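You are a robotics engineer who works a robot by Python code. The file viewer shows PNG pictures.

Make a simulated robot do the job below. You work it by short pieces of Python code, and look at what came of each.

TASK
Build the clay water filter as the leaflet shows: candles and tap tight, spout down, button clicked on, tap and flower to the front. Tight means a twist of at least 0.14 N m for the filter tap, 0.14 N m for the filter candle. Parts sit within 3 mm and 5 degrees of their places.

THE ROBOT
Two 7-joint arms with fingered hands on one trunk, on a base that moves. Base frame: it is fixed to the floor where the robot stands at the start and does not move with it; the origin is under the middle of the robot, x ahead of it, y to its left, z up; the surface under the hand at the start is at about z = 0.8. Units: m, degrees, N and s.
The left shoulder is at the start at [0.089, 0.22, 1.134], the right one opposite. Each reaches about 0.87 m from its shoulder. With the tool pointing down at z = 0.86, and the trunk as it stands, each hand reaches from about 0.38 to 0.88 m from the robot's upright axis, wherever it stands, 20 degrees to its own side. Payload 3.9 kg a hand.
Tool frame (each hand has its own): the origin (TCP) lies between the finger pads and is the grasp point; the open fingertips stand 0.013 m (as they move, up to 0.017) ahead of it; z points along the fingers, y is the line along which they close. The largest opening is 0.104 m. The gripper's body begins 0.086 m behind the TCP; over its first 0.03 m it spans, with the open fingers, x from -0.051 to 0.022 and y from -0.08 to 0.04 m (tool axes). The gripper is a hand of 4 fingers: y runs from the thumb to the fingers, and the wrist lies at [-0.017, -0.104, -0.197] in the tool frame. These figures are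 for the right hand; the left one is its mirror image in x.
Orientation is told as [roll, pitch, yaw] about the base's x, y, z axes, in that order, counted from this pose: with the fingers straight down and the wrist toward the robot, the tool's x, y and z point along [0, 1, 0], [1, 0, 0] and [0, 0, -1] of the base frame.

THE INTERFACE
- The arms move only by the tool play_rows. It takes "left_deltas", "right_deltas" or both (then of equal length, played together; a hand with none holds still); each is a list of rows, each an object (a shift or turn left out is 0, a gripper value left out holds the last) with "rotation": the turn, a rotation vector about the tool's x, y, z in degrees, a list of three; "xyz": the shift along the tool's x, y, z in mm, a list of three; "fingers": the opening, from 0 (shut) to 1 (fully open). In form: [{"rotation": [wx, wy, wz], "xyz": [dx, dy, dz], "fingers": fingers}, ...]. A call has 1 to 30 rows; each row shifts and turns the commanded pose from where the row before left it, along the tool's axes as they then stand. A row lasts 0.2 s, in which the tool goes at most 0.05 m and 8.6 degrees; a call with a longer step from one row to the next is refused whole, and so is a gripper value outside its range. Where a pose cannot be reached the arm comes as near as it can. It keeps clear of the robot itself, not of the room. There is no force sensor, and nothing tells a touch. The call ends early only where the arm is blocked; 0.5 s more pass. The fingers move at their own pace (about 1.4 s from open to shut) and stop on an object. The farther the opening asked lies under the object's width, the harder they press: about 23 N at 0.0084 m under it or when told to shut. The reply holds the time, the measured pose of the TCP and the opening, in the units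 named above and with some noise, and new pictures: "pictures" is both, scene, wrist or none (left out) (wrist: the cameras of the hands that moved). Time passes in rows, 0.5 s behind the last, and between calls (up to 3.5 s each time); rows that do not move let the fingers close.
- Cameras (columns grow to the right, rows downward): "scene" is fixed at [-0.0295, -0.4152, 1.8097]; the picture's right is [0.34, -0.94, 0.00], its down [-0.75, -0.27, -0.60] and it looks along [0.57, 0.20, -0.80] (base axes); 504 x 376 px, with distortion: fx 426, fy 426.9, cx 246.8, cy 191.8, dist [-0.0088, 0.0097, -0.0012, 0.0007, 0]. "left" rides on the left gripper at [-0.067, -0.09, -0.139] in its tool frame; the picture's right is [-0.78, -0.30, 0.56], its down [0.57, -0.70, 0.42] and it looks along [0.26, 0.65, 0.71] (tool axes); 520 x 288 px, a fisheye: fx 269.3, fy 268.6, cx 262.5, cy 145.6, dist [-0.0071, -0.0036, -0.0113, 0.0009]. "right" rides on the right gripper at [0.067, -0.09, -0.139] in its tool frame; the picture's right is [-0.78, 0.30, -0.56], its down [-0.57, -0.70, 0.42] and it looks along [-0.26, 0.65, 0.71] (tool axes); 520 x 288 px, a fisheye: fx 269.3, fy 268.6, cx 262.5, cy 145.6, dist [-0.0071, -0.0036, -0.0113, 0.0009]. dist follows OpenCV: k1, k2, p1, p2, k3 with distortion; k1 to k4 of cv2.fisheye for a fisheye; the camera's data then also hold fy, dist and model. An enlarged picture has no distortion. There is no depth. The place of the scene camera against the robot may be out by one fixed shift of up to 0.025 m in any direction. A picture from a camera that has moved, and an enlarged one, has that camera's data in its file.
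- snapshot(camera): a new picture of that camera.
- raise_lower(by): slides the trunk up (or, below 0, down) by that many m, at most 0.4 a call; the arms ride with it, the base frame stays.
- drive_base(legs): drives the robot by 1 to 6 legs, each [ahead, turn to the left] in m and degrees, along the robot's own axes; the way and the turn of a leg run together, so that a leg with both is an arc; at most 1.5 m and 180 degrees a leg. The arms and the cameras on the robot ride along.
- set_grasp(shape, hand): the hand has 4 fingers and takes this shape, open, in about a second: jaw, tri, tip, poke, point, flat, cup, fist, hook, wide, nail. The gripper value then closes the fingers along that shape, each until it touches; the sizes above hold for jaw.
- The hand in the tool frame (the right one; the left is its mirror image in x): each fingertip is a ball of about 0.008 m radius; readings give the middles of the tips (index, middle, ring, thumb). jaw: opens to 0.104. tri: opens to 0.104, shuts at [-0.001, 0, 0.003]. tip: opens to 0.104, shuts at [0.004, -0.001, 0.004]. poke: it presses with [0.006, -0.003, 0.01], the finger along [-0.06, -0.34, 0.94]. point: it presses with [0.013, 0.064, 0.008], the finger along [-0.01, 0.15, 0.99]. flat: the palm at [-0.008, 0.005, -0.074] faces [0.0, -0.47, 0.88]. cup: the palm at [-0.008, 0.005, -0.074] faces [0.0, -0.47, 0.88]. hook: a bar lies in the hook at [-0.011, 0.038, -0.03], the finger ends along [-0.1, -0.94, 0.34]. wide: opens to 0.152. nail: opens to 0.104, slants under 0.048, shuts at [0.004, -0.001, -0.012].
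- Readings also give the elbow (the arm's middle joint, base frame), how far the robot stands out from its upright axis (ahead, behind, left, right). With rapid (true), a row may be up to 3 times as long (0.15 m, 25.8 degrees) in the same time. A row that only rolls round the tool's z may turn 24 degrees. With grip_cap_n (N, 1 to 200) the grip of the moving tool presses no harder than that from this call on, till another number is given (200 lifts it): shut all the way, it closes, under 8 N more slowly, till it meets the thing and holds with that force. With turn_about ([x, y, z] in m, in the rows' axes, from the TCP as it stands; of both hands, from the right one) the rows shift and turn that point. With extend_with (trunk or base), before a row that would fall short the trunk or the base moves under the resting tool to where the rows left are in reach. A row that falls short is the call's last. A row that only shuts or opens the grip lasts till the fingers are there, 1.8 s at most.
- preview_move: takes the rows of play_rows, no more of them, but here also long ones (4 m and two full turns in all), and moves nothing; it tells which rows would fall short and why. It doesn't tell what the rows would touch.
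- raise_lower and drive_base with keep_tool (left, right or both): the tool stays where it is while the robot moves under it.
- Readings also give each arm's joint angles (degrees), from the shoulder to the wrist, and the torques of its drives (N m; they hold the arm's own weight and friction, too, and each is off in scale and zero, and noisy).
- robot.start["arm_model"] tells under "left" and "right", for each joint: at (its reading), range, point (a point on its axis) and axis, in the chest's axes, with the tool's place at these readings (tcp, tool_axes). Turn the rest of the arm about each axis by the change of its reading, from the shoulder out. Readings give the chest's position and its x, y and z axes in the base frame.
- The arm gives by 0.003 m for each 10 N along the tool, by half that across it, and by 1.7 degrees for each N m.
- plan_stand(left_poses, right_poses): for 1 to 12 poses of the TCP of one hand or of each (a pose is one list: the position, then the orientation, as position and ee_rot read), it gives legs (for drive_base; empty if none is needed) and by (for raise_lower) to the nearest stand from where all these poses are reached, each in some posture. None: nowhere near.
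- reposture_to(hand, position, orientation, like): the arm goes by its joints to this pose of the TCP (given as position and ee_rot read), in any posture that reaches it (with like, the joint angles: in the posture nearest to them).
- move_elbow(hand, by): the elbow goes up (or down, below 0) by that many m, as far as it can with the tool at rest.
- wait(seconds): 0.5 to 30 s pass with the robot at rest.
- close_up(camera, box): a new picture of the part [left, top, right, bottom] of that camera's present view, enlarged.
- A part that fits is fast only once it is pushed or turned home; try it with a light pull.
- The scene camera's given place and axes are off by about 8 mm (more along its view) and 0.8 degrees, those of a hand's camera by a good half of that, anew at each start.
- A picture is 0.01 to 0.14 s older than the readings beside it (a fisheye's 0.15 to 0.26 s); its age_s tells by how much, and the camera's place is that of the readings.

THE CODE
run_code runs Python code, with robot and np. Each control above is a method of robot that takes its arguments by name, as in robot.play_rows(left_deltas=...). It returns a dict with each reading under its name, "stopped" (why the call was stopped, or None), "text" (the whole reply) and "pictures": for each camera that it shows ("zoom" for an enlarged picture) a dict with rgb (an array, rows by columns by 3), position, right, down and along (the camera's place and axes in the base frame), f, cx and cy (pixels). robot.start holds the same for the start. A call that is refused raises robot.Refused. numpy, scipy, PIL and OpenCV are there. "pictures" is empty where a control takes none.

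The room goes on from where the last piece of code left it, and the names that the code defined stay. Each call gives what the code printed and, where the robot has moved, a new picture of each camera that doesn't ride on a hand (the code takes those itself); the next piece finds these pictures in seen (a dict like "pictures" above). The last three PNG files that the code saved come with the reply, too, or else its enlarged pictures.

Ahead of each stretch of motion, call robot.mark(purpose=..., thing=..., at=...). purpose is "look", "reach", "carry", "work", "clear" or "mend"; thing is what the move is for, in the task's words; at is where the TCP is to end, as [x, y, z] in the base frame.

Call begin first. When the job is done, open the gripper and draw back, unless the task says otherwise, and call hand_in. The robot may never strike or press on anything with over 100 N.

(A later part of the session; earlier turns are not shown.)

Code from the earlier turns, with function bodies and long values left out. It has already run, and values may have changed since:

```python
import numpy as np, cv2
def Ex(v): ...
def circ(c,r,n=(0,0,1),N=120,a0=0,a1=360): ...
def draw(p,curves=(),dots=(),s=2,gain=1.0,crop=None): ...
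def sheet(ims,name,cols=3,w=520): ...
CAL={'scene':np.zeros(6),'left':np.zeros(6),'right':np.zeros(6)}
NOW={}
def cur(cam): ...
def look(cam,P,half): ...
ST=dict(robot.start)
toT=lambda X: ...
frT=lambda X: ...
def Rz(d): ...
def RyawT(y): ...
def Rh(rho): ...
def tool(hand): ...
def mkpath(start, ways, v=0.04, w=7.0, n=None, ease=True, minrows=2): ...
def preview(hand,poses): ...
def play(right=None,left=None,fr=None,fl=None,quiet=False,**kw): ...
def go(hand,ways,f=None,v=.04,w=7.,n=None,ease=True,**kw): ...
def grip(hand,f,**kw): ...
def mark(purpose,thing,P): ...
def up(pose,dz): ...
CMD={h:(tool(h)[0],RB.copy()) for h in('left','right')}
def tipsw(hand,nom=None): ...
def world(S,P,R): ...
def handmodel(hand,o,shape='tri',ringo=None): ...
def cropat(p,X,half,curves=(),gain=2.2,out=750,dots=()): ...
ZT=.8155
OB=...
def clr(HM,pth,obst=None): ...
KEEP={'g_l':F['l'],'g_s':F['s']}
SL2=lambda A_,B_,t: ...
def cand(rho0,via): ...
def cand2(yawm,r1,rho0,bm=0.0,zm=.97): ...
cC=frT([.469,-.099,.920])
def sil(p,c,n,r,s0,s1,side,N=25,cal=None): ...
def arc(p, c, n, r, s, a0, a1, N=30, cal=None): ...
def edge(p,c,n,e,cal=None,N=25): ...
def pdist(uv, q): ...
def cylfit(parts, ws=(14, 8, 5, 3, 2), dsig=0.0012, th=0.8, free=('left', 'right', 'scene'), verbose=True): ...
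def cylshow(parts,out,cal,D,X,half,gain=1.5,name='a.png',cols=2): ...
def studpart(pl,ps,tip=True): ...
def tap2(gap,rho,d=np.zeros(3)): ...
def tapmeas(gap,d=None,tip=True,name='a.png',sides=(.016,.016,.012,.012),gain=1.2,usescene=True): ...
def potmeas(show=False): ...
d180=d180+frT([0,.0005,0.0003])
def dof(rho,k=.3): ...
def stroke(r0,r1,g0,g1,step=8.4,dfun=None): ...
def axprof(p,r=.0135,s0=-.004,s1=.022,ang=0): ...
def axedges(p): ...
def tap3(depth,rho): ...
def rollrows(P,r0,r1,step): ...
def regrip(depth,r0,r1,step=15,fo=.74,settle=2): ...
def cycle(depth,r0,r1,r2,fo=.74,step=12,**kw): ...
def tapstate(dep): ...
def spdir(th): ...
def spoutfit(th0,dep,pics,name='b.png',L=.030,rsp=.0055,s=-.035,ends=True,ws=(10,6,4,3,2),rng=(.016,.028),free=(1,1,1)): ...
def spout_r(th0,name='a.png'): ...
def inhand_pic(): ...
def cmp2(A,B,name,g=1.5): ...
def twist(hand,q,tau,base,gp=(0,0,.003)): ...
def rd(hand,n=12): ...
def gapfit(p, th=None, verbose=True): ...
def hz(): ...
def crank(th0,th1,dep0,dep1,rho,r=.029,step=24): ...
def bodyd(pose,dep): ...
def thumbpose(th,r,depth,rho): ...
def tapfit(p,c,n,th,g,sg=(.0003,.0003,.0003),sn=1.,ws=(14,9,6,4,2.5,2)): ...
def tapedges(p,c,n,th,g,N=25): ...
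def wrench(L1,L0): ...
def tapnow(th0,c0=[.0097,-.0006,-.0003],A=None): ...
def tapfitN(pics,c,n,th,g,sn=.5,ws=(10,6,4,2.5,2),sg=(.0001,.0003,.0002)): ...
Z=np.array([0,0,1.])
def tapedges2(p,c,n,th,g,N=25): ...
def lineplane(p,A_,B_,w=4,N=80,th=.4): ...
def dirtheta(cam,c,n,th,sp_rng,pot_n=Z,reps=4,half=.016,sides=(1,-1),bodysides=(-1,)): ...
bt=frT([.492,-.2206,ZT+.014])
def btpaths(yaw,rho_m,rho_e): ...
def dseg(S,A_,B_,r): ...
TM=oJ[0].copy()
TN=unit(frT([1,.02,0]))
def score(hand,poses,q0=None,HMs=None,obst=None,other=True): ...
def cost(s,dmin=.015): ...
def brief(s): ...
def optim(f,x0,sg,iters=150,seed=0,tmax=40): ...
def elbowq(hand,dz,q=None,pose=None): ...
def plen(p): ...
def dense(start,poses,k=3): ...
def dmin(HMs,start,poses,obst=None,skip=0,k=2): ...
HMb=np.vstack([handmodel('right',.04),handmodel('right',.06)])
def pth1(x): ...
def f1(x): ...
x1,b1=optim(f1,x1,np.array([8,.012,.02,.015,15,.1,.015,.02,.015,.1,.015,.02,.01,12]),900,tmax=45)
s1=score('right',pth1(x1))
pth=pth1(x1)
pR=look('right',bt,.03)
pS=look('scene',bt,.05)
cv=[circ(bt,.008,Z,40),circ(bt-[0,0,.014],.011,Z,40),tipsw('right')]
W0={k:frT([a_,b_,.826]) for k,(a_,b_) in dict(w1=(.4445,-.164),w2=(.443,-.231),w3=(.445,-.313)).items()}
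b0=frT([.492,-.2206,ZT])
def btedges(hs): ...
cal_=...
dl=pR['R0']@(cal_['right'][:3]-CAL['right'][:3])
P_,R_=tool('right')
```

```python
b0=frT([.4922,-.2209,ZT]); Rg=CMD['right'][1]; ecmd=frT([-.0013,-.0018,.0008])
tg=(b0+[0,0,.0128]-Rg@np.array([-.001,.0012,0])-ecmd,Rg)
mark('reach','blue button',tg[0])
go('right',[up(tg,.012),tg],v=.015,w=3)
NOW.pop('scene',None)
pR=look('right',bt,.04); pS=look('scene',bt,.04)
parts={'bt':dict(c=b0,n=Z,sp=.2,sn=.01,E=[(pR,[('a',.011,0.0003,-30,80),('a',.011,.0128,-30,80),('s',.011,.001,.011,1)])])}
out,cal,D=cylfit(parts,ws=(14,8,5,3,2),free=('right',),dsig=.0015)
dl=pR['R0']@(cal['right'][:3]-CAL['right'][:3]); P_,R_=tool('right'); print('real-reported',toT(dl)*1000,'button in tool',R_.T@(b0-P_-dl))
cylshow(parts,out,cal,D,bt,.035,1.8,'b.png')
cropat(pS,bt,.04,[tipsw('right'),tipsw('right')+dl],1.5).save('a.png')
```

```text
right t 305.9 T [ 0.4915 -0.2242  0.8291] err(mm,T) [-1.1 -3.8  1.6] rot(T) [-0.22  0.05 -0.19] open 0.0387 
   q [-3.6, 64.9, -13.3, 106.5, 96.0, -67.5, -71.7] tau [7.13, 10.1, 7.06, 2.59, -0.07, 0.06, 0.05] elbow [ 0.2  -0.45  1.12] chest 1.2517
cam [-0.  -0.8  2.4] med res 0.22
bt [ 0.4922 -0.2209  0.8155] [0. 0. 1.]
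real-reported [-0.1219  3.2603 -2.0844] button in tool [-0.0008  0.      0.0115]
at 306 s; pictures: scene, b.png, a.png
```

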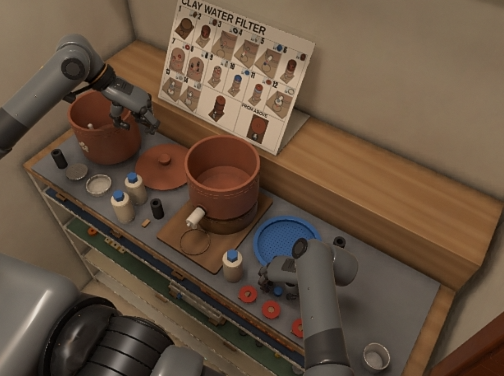

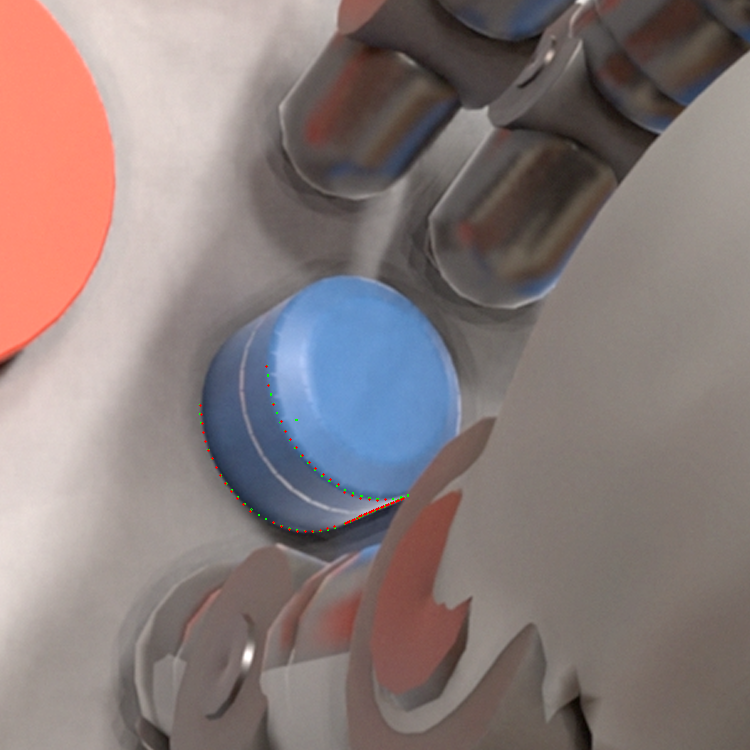

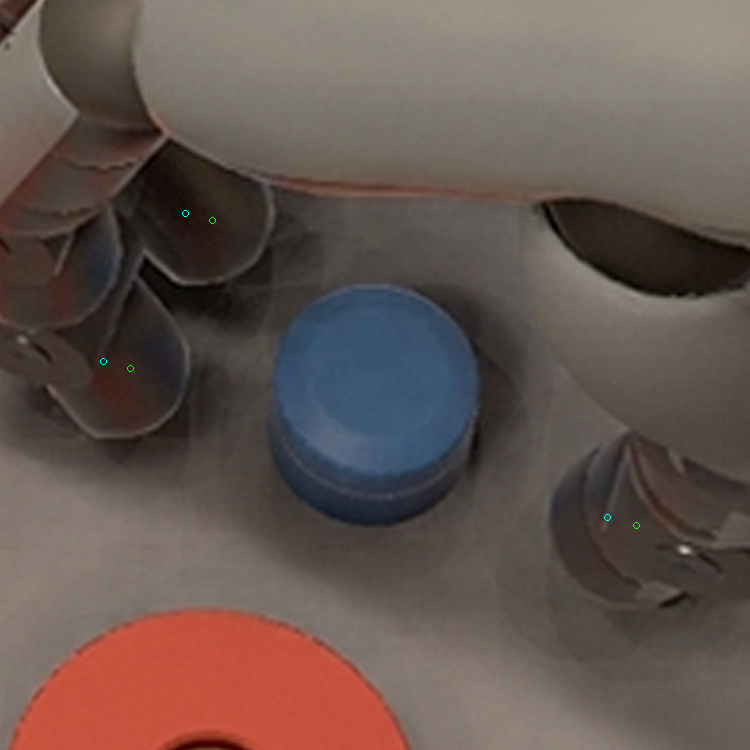

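```python
grip('right',0,grip_cap_n=12)
pR=look('right',bt,.035); cropat(pR,bt,.03,[],1.8).save('a.png')
STEM=TM-TN*(.0442+.008); print(toT(STEM))
def Rb(rho): return Rz(1.0)@Rh(rho)
c_=CMD['right']; HMg=handmodel('right',.018)
def pth2(x):
    Rd=c_[1]; Re=Rb(x[0]); e=(STEM-TN*(.012+.012)-d180,Re)
    W=[up(c_,.05),(frT(x[1:4]),RyawT(x[4])),(frT(x[5:8]),SL2(RyawT(x[12]),Re,np.clip(x[8],0,1))),(frT(x[9:12]),SL2(RyawT(x[12]),Re,np.clip(x[13],0,1))),e]
    return mkpath(c_,W,v=.04,w=8)
def f2(x):
    p=pth2(x); s=score('right',p); s['d']=dmin(HMg,c_,p[:-1],skip=4); return cost(s,.016)+.02*max(abs(x[0]-210)-25,0)**2+25*plen(p)
x2,b2=optim(f2,[215,.485,-.1,.99,100,.47,.05,.98,.25,.445,.06,.945,110,.8],np.array([10,.012,.02,.015,10,.015,.02,.015,.1,.012,.02,.01,12,.1]),1200,tmax=50)
s2=score('right',pth2(x2)); print(np.round(x2,3).tolist(),b2,brief(s2),plen(pth2(x2))); preview('right',pth2(x2))
for P_,R_ in pth2(x2): print(np.round(toT(P_),3),np.round(toT(R_[:,2]),2))
print(clr(HMg,dense(c_,pth2(x2))))
```

```text
right t 307.6 T [ 0.4916 -0.224   0.8293] err(mm,T) [-1.1 -3.6  1.8] rot(T) [-0.2   0.05 -0.19] open 0.01 
   q [-3.6, 64.9, -13.3, 106.5, 96.0, -67.5, -71.7] tau [6.72, 10.19, 7.14, 3.28, -0.08, 0.04, 0.06] elbow [ 0.2  -0.45  1.12] chest 1.2517
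   tips [[0.0085, 0.0128, 0.0054], [-0.011, 0.012, 0.0044], [-0.0302, -0.0068, -0.0588], [-0.0004, -0.0169, 0.003]]
[0.4679 0.0284 0.9304]
[185.486, 0.492, -0.064, 0.981, 115.263, 0.464, 0.053, 0.965, 0.443, 0.442, 0.058, 0.94, 116.855, 1.089] 20.362158204217586 {'e': 0.0, 'm': 12.081, 'q6': 72.789, 'dq': 8.616, 'tot': 433.84, 'env': 0.078, 'torso': 0.043, 'oth': 0.159, 'd': 1, 'q': [57.0, 41.0, -110.0, 127.0, -4.0, -100.0, -47.0], 'n': 22} 0.4192004766703305
preview: every row is in reach
right 
[ 0.493 -0.22   0.843] [ 0.  0. -1.]
[ 0.493 -0.22   0.872] [ 0.  0. -1.]
[ 0.493 -0.211  0.902] [ 0.  0. -1.]
[ 0.495 -0.18   0.932] [ 0.  0. -1.]
[ 0.496 -0.138  0.957] [ 0.  0. -1.]
[ 0.495 -0.095  0.975] [ 0.  0. -1.]
[ 0.492 -0.063  0.981] [ 0.01 -0.   -1.  ]
[ 0.486 -0.038  0.98 ] [ 0.11 -0.06 -0.99]
[ 0.48  -0.012  0.978] [ 0.22 -0.11 -0.97]
[0.474 0.012 0.975] [ 0.33 -0.14 -0.93]
[0.469 0.032 0.972] [ 0.44 -0.17 -0.88]
[0.465 0.047 0.968] [ 0.54 -0.19 -0.82]
[0.464 0.053 0.965] [ 0.63 -0.2  -0.75]
[0.463 0.055 0.962] [ 0.72 -0.2  -0.66]
[0.461 0.057 0.96 ] [ 0.8  -0.19 -0.57]
[0.458 0.058 0.958] [ 0.87 -0.17 -0.47]
[0.455 0.059 0.955] [ 0.92 -0.14 -0.36]
[0.451 0.059 0.952] [ 0.96 -0.1  -0.25]
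[0.447 0.059 0.948] [ 0.99 -0.05 -0.14]
[0.443 0.058 0.942] [ 1.    0.   -0.03]
[0.442 0.045 0.934] [1.   0.02 0.  ]
[0.443 0.029 0.927] [1.   0.02 0.  ]
{'cC': (28.6, 14), 'pot': (17.6, 21), 'table': (4.5, 0), 'tap': (13.0, 65)}
at 308 s; pictures: scene, a.png
```

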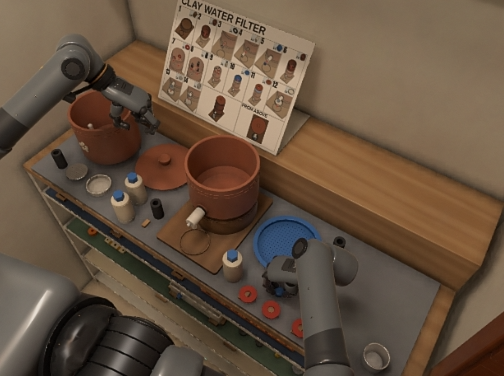

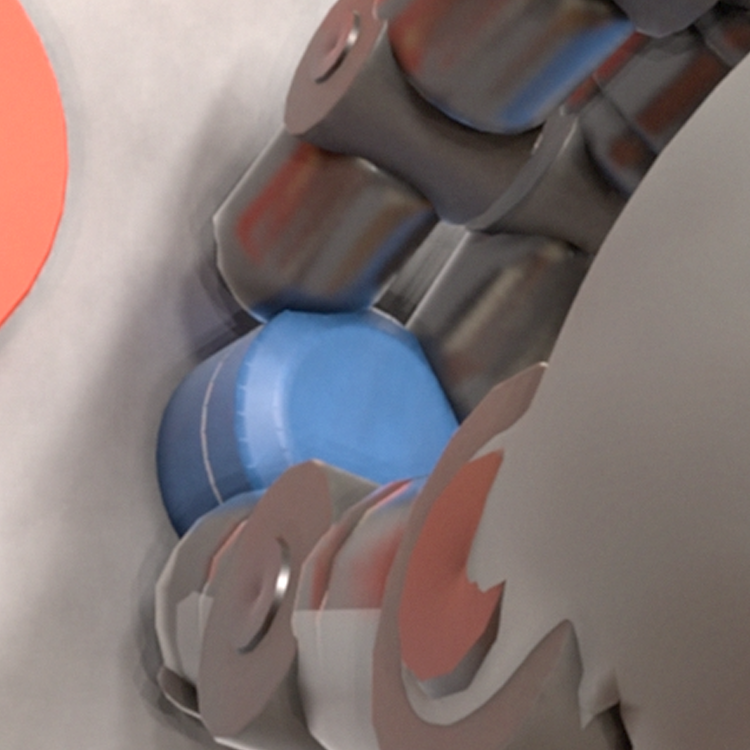

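```python
pth=pth2(x2); mark('carry','blue button',pth[-1][0])
play(right=pth)
NOW.pop('scene',None); Pm=STEM-TN*.008
pl=look('left',Pm,.05); ps=look('scene',Pm,.04); pr=look('right',Pm,.04)
sheet([cropat(p,Pm,.04,[],g) for p,g in((pl,1.4),(ps,1.6),(pr,1.8))],'a.png',2,750); print(ST['right_fingertips'])
```

```text
right t 312.8 T [0.4404 0.0264 0.9285] err(mm,T) [-3.1 -2.2  1. ] rot(T) [-0.09  0.15 -0.12] open 0.0102 
   q [54.3, 41.7, -107.8, 127.8, -6.2, -100.8, -49.2] tau [8.71, 1.38, 4.94, 4.12, -1.14, -0.8, -0.05] elbow [ 0.39 -0.27  1.13] chest 1.2517
[[0.0085, 0.0128, 0.0054], [-0.011, 0.012, 0.0044], [-0.03, -0.0045, -0.0631], [-0.0003, -0.0156, 0.003]]
at 313 s; pictures: scene, a.png
```

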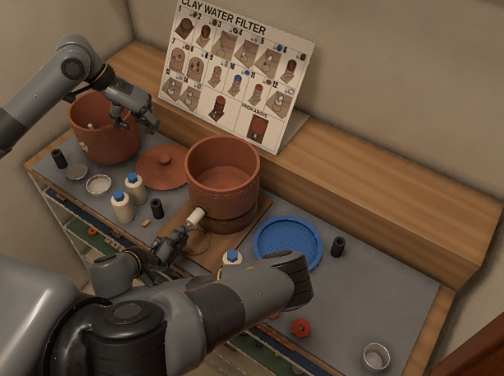

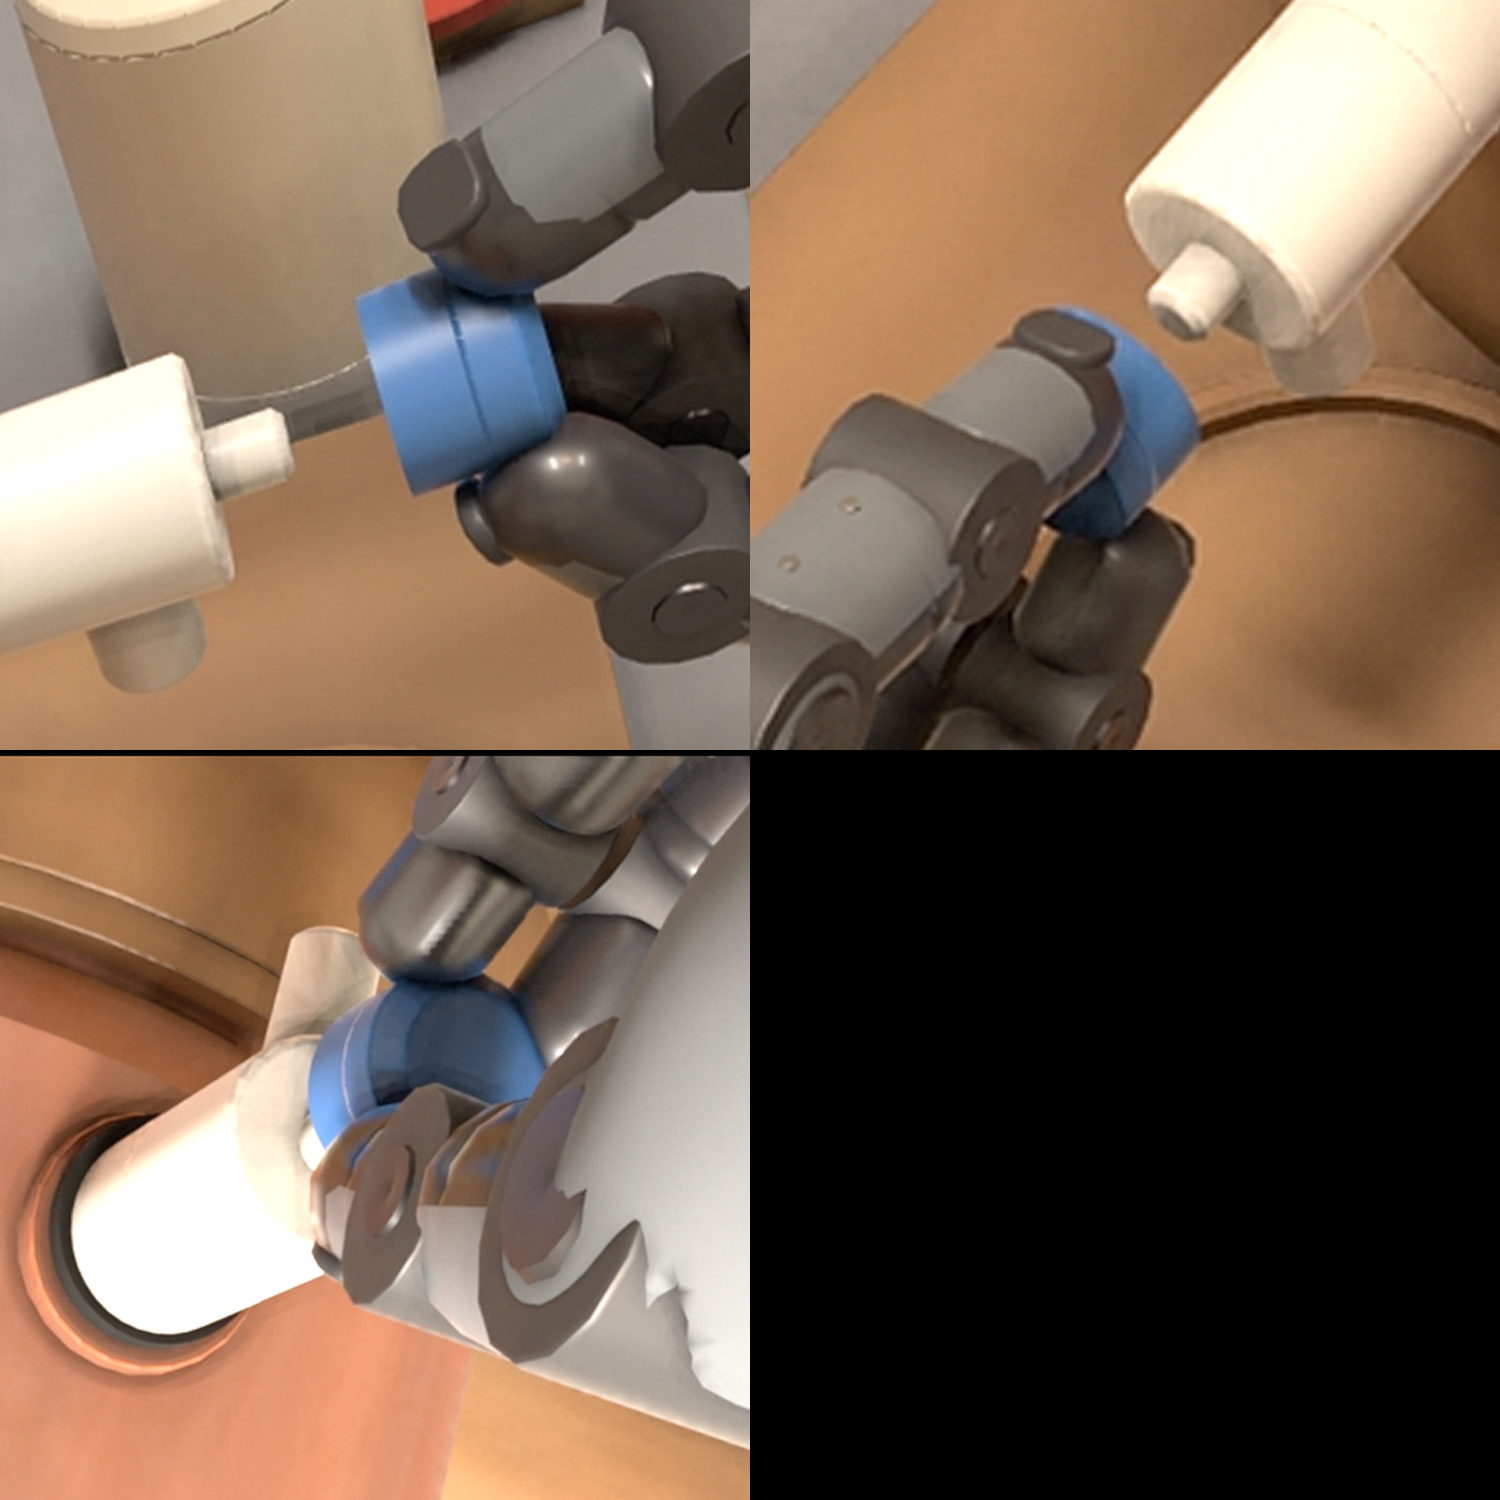

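```python
FACE=TM-TN*.0442
def btmeas(gap,name='a.png',useR=True,n0=None):
    NOW.pop('scene',None); Pm=FACE-TN*.008
    pl=look('left',Pm,.045); ps=look('scene',Pm,.04); pr=look('right',Pm,.045)
    tp=dict(c=FACE.copy(),n=TN,sp=1.5,sn=.3,E=[(pl,[('s',.013,.002,.022,1),('s',.013,.002,.022,-1),('a',.0128,.0007,100,130),('a',.0128,.0007,230,260)]+([('s',.004,-.0065,-.002,1),('s',.004,-.0065,-.002,-1),('a',.0032,-.008,120,240)] if gap>.009 else [])),
        (ps,[('s',.013,.002,.022,1),('s',.013,.002,.022,-1),('a',.0121,0,-70,70)]+([('s',.004,-.0065,-.002,1),('s',.004,-.0065,-.002,-1)] if gap>.014 else []))]+([(pr,[('s',.013,.004,.04,1),('a',.0128,.0442,-60,80)])] if useR else []))
    bp=dict(c=FACE-TN*gap,n=TN if n0 is None else n0,sp=3.,sn=3,E=[(pl,[('s',.011,-.007,-.0005,1),('s',.011,-.007,-.0005,-1),('a',.011,0,-80,80)]),(ps,[('s',.011,-.012,-.001,1),('a',.011,0,5,85)])]+([(pr,[('a',.011,0,-10,80),('s',.011,-.011,-.001,1)])] if useR else []))
    parts={'tap':tp,'bt':bp}
    out,cal,D=cylfit(parts,ws=(20,14,8,5,3,2),dsig=.0015)
    cylshow(parts,out,cal,D,Pm,.035,1.3,name)
    d=out['bt'][0]-out['tap'][0]; n=out['tap'][1]; print('gap to face %.1f'%(-d@n*1000),'lateral (T)',np.round(toT(d-n*(d@n))*1000,2),'tilt',np.round(np.degrees(toT(np.cross(n,out['bt'][1]))),2))
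    return out,(pl,ps,pr)
o3,pp=btmeas(.0195)
```

```text
cam [-0.5 -1.5 -1.3 -1.4  0.7  0.2 -0.2  0.8 -0. ] med res 0.23
tap [0.4757 0.0288 0.9292] [ 0.9998  0.0199 -0.0009]
bt [0.458  0.0274 0.9296] [ 0.9957 -0.0274 -0.0884]
gap to face 17.6 lateral (T) [ 0.02 -1.1   0.47] tilt [-0.1   5.02 -2.7 ]
at 313 s; pictures: a.png
```

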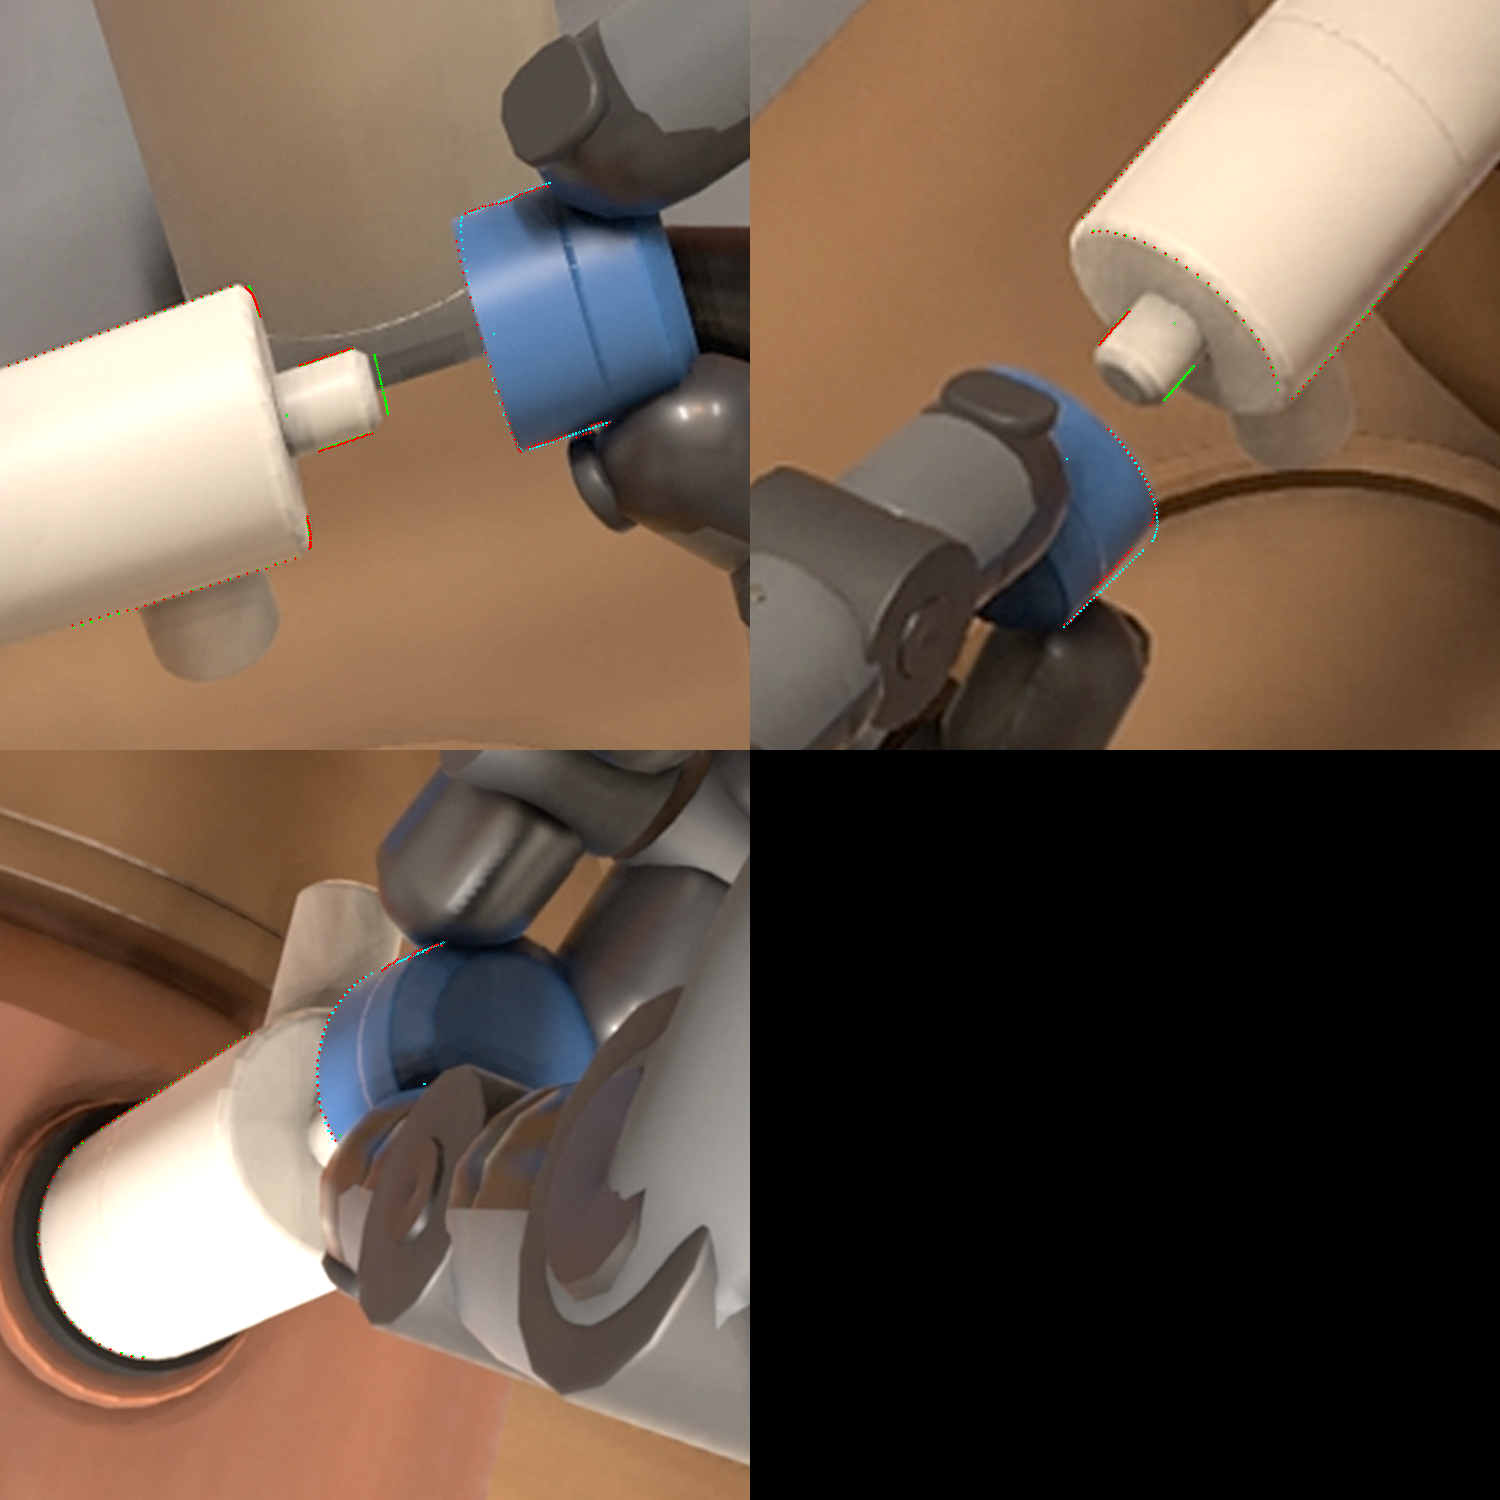

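```python
def btfit(pp,c0,n0,gap,sn=2,name='a.png',ws=(8,5,3,2),sm=.009,sh=.0135,Lb=.016):
    pl,ps,pr=pp
    tp=dict(c=FACE.copy(),n=TN,sp=1.5,sn=.3,w=2,E=[(pl,[('s',.013,.002,.022,1),('s',.013,.002,.022,-1),('a',.0128,.0007,100,130),('a',.0128,.0007,230,260)]),
        (ps,[('s',.013,.002,.022,1),('s',.013,.002,.022,-1),('a',.0121,0,-70,70)]),(pr,[('s',.013,.004,.04,1),('a',.0128,.0442,-60,80)])])
    bp=dict(c=c0,n=n0,sp=2.,sn=sn,w=1.5,E=[(pl,[('s',.011,-.006,-.0005,1),('s',.011,-.006,-.0005,-1),('a',.011,0,-80,80),('a',.008,-Lb,-60,40)]),(ps,[('s',.011,-.012,-.001,1),('a',.011,0,5,85),('a',.011,0,-85,-45)]),(pr,[('a',.011,0,-10,80),('s',.011,-.011,-.001,1),('a',.011,-sh,0,80)])])
    parts={'tap':tp,'bt':bp}
    out,cal,D=cylfit(parts,ws=ws,dsig=.0015)
    cylshow(parts,out,cal,D,FACE-TN*(gap-.002),.027,1.3,name)
    d=out['bt'][0]-out['tap'][0]; n=out['tap'][1]; print('gap to face %.1f'%(-d@n*1000),'lateral (T)',np.round(toT(d-n*(d@n))*1000,2),'tilt',np.round(np.degrees(toT(np.cross(n,out['bt'][1]))),2))
    return out
FACE=o3['tap'][0]
o4=btfit(pp,o3['bt'][0]+frT([.0003,.0003,0]),TN,.0176)
```

```text
cam [-0.4 -1.2 -1.9 -1.2  0.6  0.7 -0.1  0.8  0. ] med res 0.49
tap [0.4753 0.0289 0.9289] [ 0.9998  0.0206 -0.0051]
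bt [0.4582 0.0279 0.9295] [ 0.9977  0.0422 -0.0531]
gap to face 17.1 lateral (T) [ 0.02 -0.72  0.52] tilt [-0.05  2.75  1.24]
at 313 s; pictures: a.png
```

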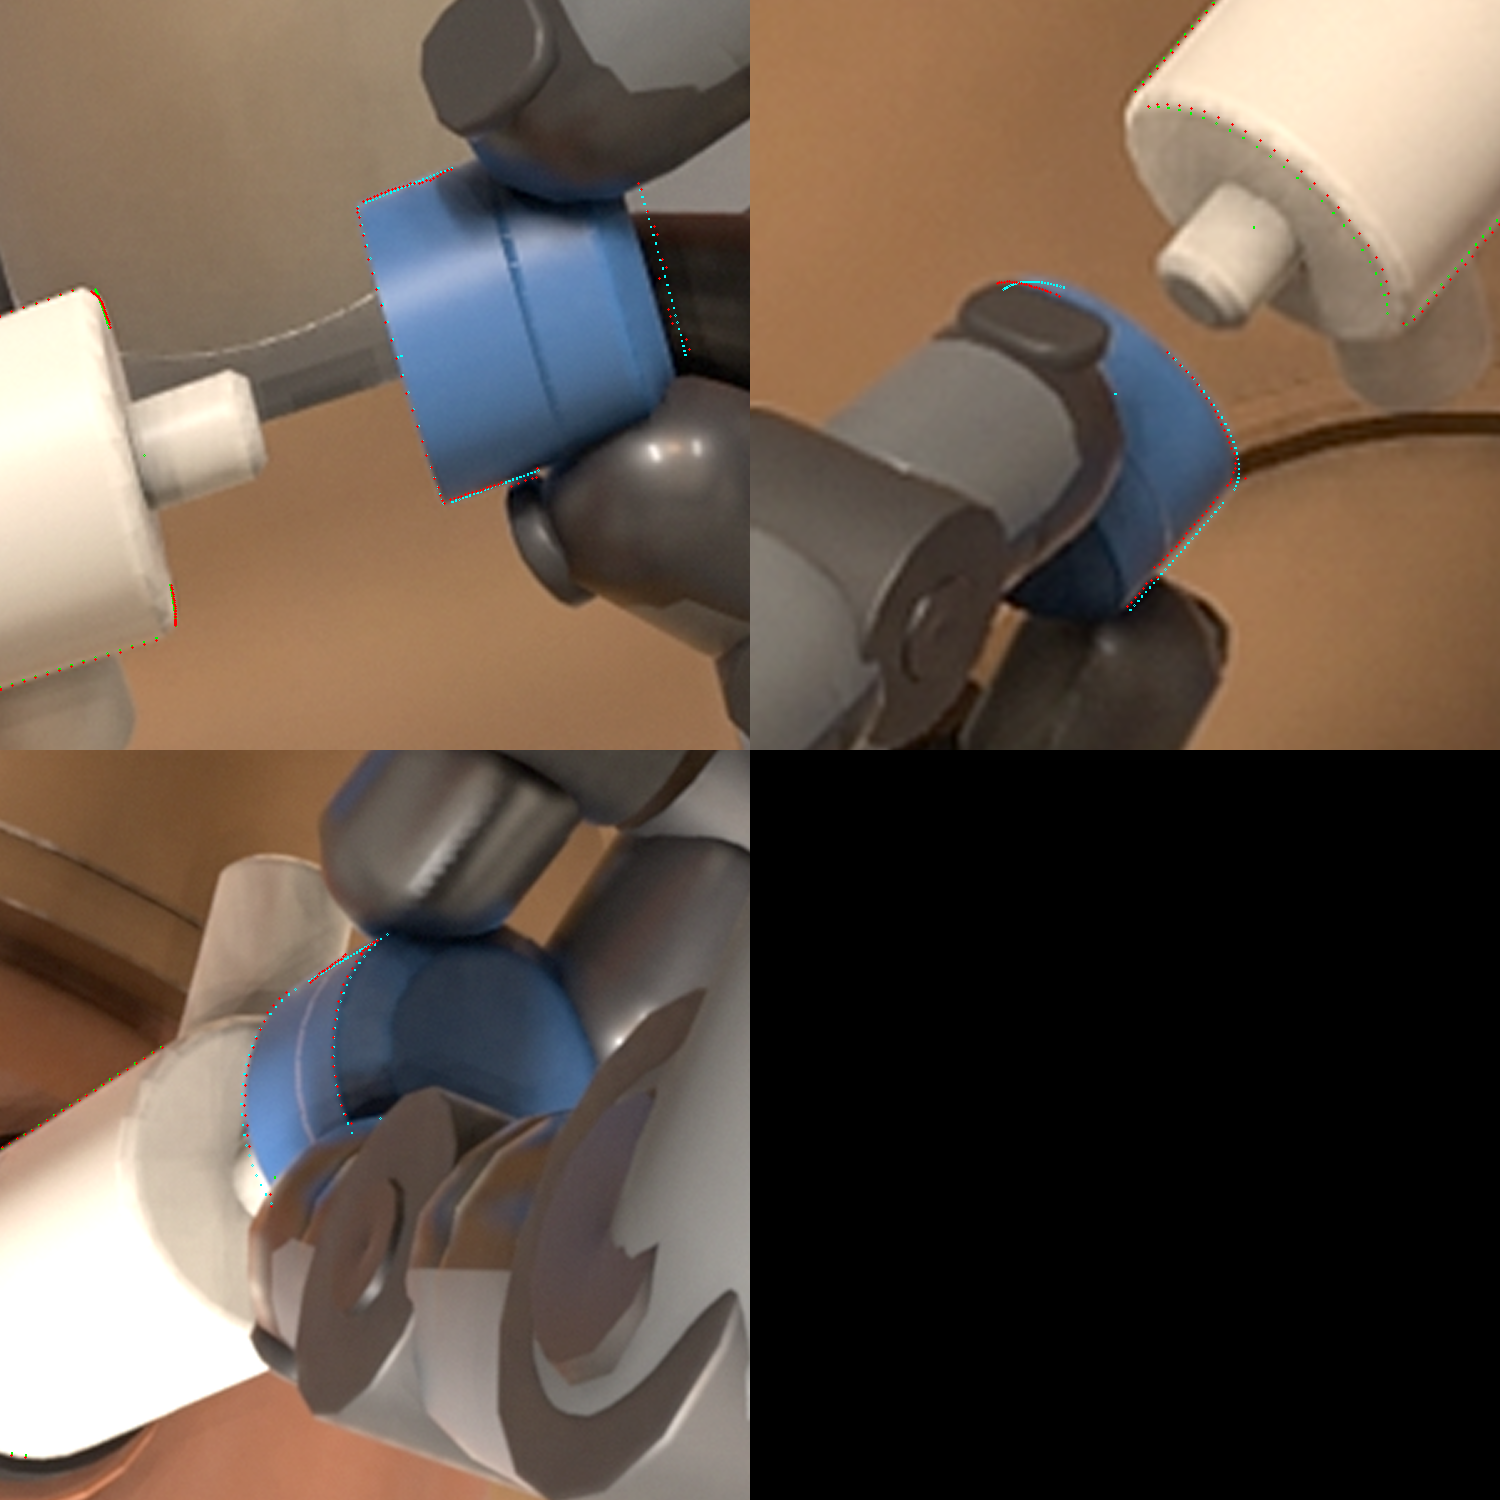

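```python
def btfit(pp,c0,n0,gap,sn=2,name='a.png',ws=(8,5,3,2),sm=.008,sh=.013,Lb=.015,rb=.0109):
    pl,ps,pr=pp
    tp=dict(c=FACE.copy(),n=TN,sp=1.5,sn=.3,w=2,E=[(pl,[('s',.013,.002,.022,1),('s',.013,.002,.022,-1),('a',.0128,.0007,100,125),('a',.0128,.0007,235,260)]),
        (ps,[('s',.013,.002,.022,1),('s',.013,.002,.022,-1)]+([('a',.0122,0,-10,70)] if gap>.004 else [])),(pr,[('s',.013,.004,.04,1),('a',.0128,.0442,-60,80)])])
    bp=dict(c=c0,n=n0,sp=2.,sn=sn,w=1.5,E=[(pl,[('s',rb,-.006,-.0005,1),('s',rb,-.006,-.0005,-1),('a',rb,0,-80,80),('a',.008,-Lb,-60,40)]),(ps,[('s',rb,-.012,-.001,1),('a',rb,0,5,85),('a',rb,-sh,40,80)]),(pr,[('a',rb,0,-10,80),('s',rb,-.011,-.001,1),('a',rb,-sh,0,80)])])
    parts={'tap':tp,'bt':bp}
    out,cal,D=cylfit(parts,ws=ws,dsig=.0015)
    cylshow(parts,out,cal,D,FACE-TN*(gap-.002),.027,1.3,name)
    d=out['bt'][0]-out['tap'][0]; n=out['tap'][1]; print('gap to face %.1f'%(-d@n*1000),'lateral (T)',np.round(toT(d-n*(d@n))*1000,2),'tilt',np.round(np.degrees(toT(np.cross(n,out['bt'][1]))),2))
    return out
o4=btfit(pp,o4['bt'][0],o4['bt'][1],.0172,name='b.png')
def movepart(hand,c,n,c2,n2,k=1.):
    P_,R_=CMD[hand]; Q=Ex(np.cross(n,n2)*k); return (c2+Q@(P_-c),Q@R_)
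def btpics():
    NOW.pop('scene',None); Pm=FACE-TN*.008; return look('left',Pm,.04),look('scene',Pm,.04),look('right',Pm,.045)
tn=o4['tap'][1]; tg=movepart('right',*o4['bt'],o4['tap'][0]-tn*.0095,tn,.9)
mark('carry','blue button',tg[0])
go('right',[tg],v=.003,w=1.5,n=3)
pp=btpics(); o5=btfit(pp,o4['tap'][0]-tn*.0095,tn,.0095,ws=(12,8,5,3,2))
```

```text
cam [-0.2 -1.4 -1.2 -1.4  0.8  1.1 -0.1  0.7  0.1] med res 0.41
tap [0.4755 0.029  0.9289] [ 0.9998  0.0216 -0.0042]
bt [0.4583 0.0277 0.9294] [ 0.9972  0.0303 -0.0677]
gap to face 17.2 lateral (T) [ 0.02 -0.87  0.37] tilt [-0.08  3.64  0.5 ]
right t 313.9 T [0.4493 0.0289 0.9252] err(mm,T) [-2.  -0.8 -1. ] rot(T) [-0.2   0.15  0.27] open 0.0101 
   q [54.5, 40.7, -108.9, 124.9, -8.7, -101.0, -48.4] tau [9.66, 2.65, 5.18, 4.65, -1.19, -0.7, -0.02] elbow [ 0.38 -0.27  1.13] chest 1.2517
cam [-0.2 -1.1 -0.3  0.  -0.3 -7.1 -0.1  0.3 -0. ] med res 0.26
tap [0.4762 0.029  0.9291] [ 0.9997  0.0229 -0.002 ]
bt [0.467  0.0297 0.9289] [ 0.9993  0.0358 -0.0116]
gap to face 9.2 lateral (T) [-0.02  0.84 -0.19] tilt [-0.01  0.55  0.74]
at 314 s; pictures: scene, b.png, a.png
```

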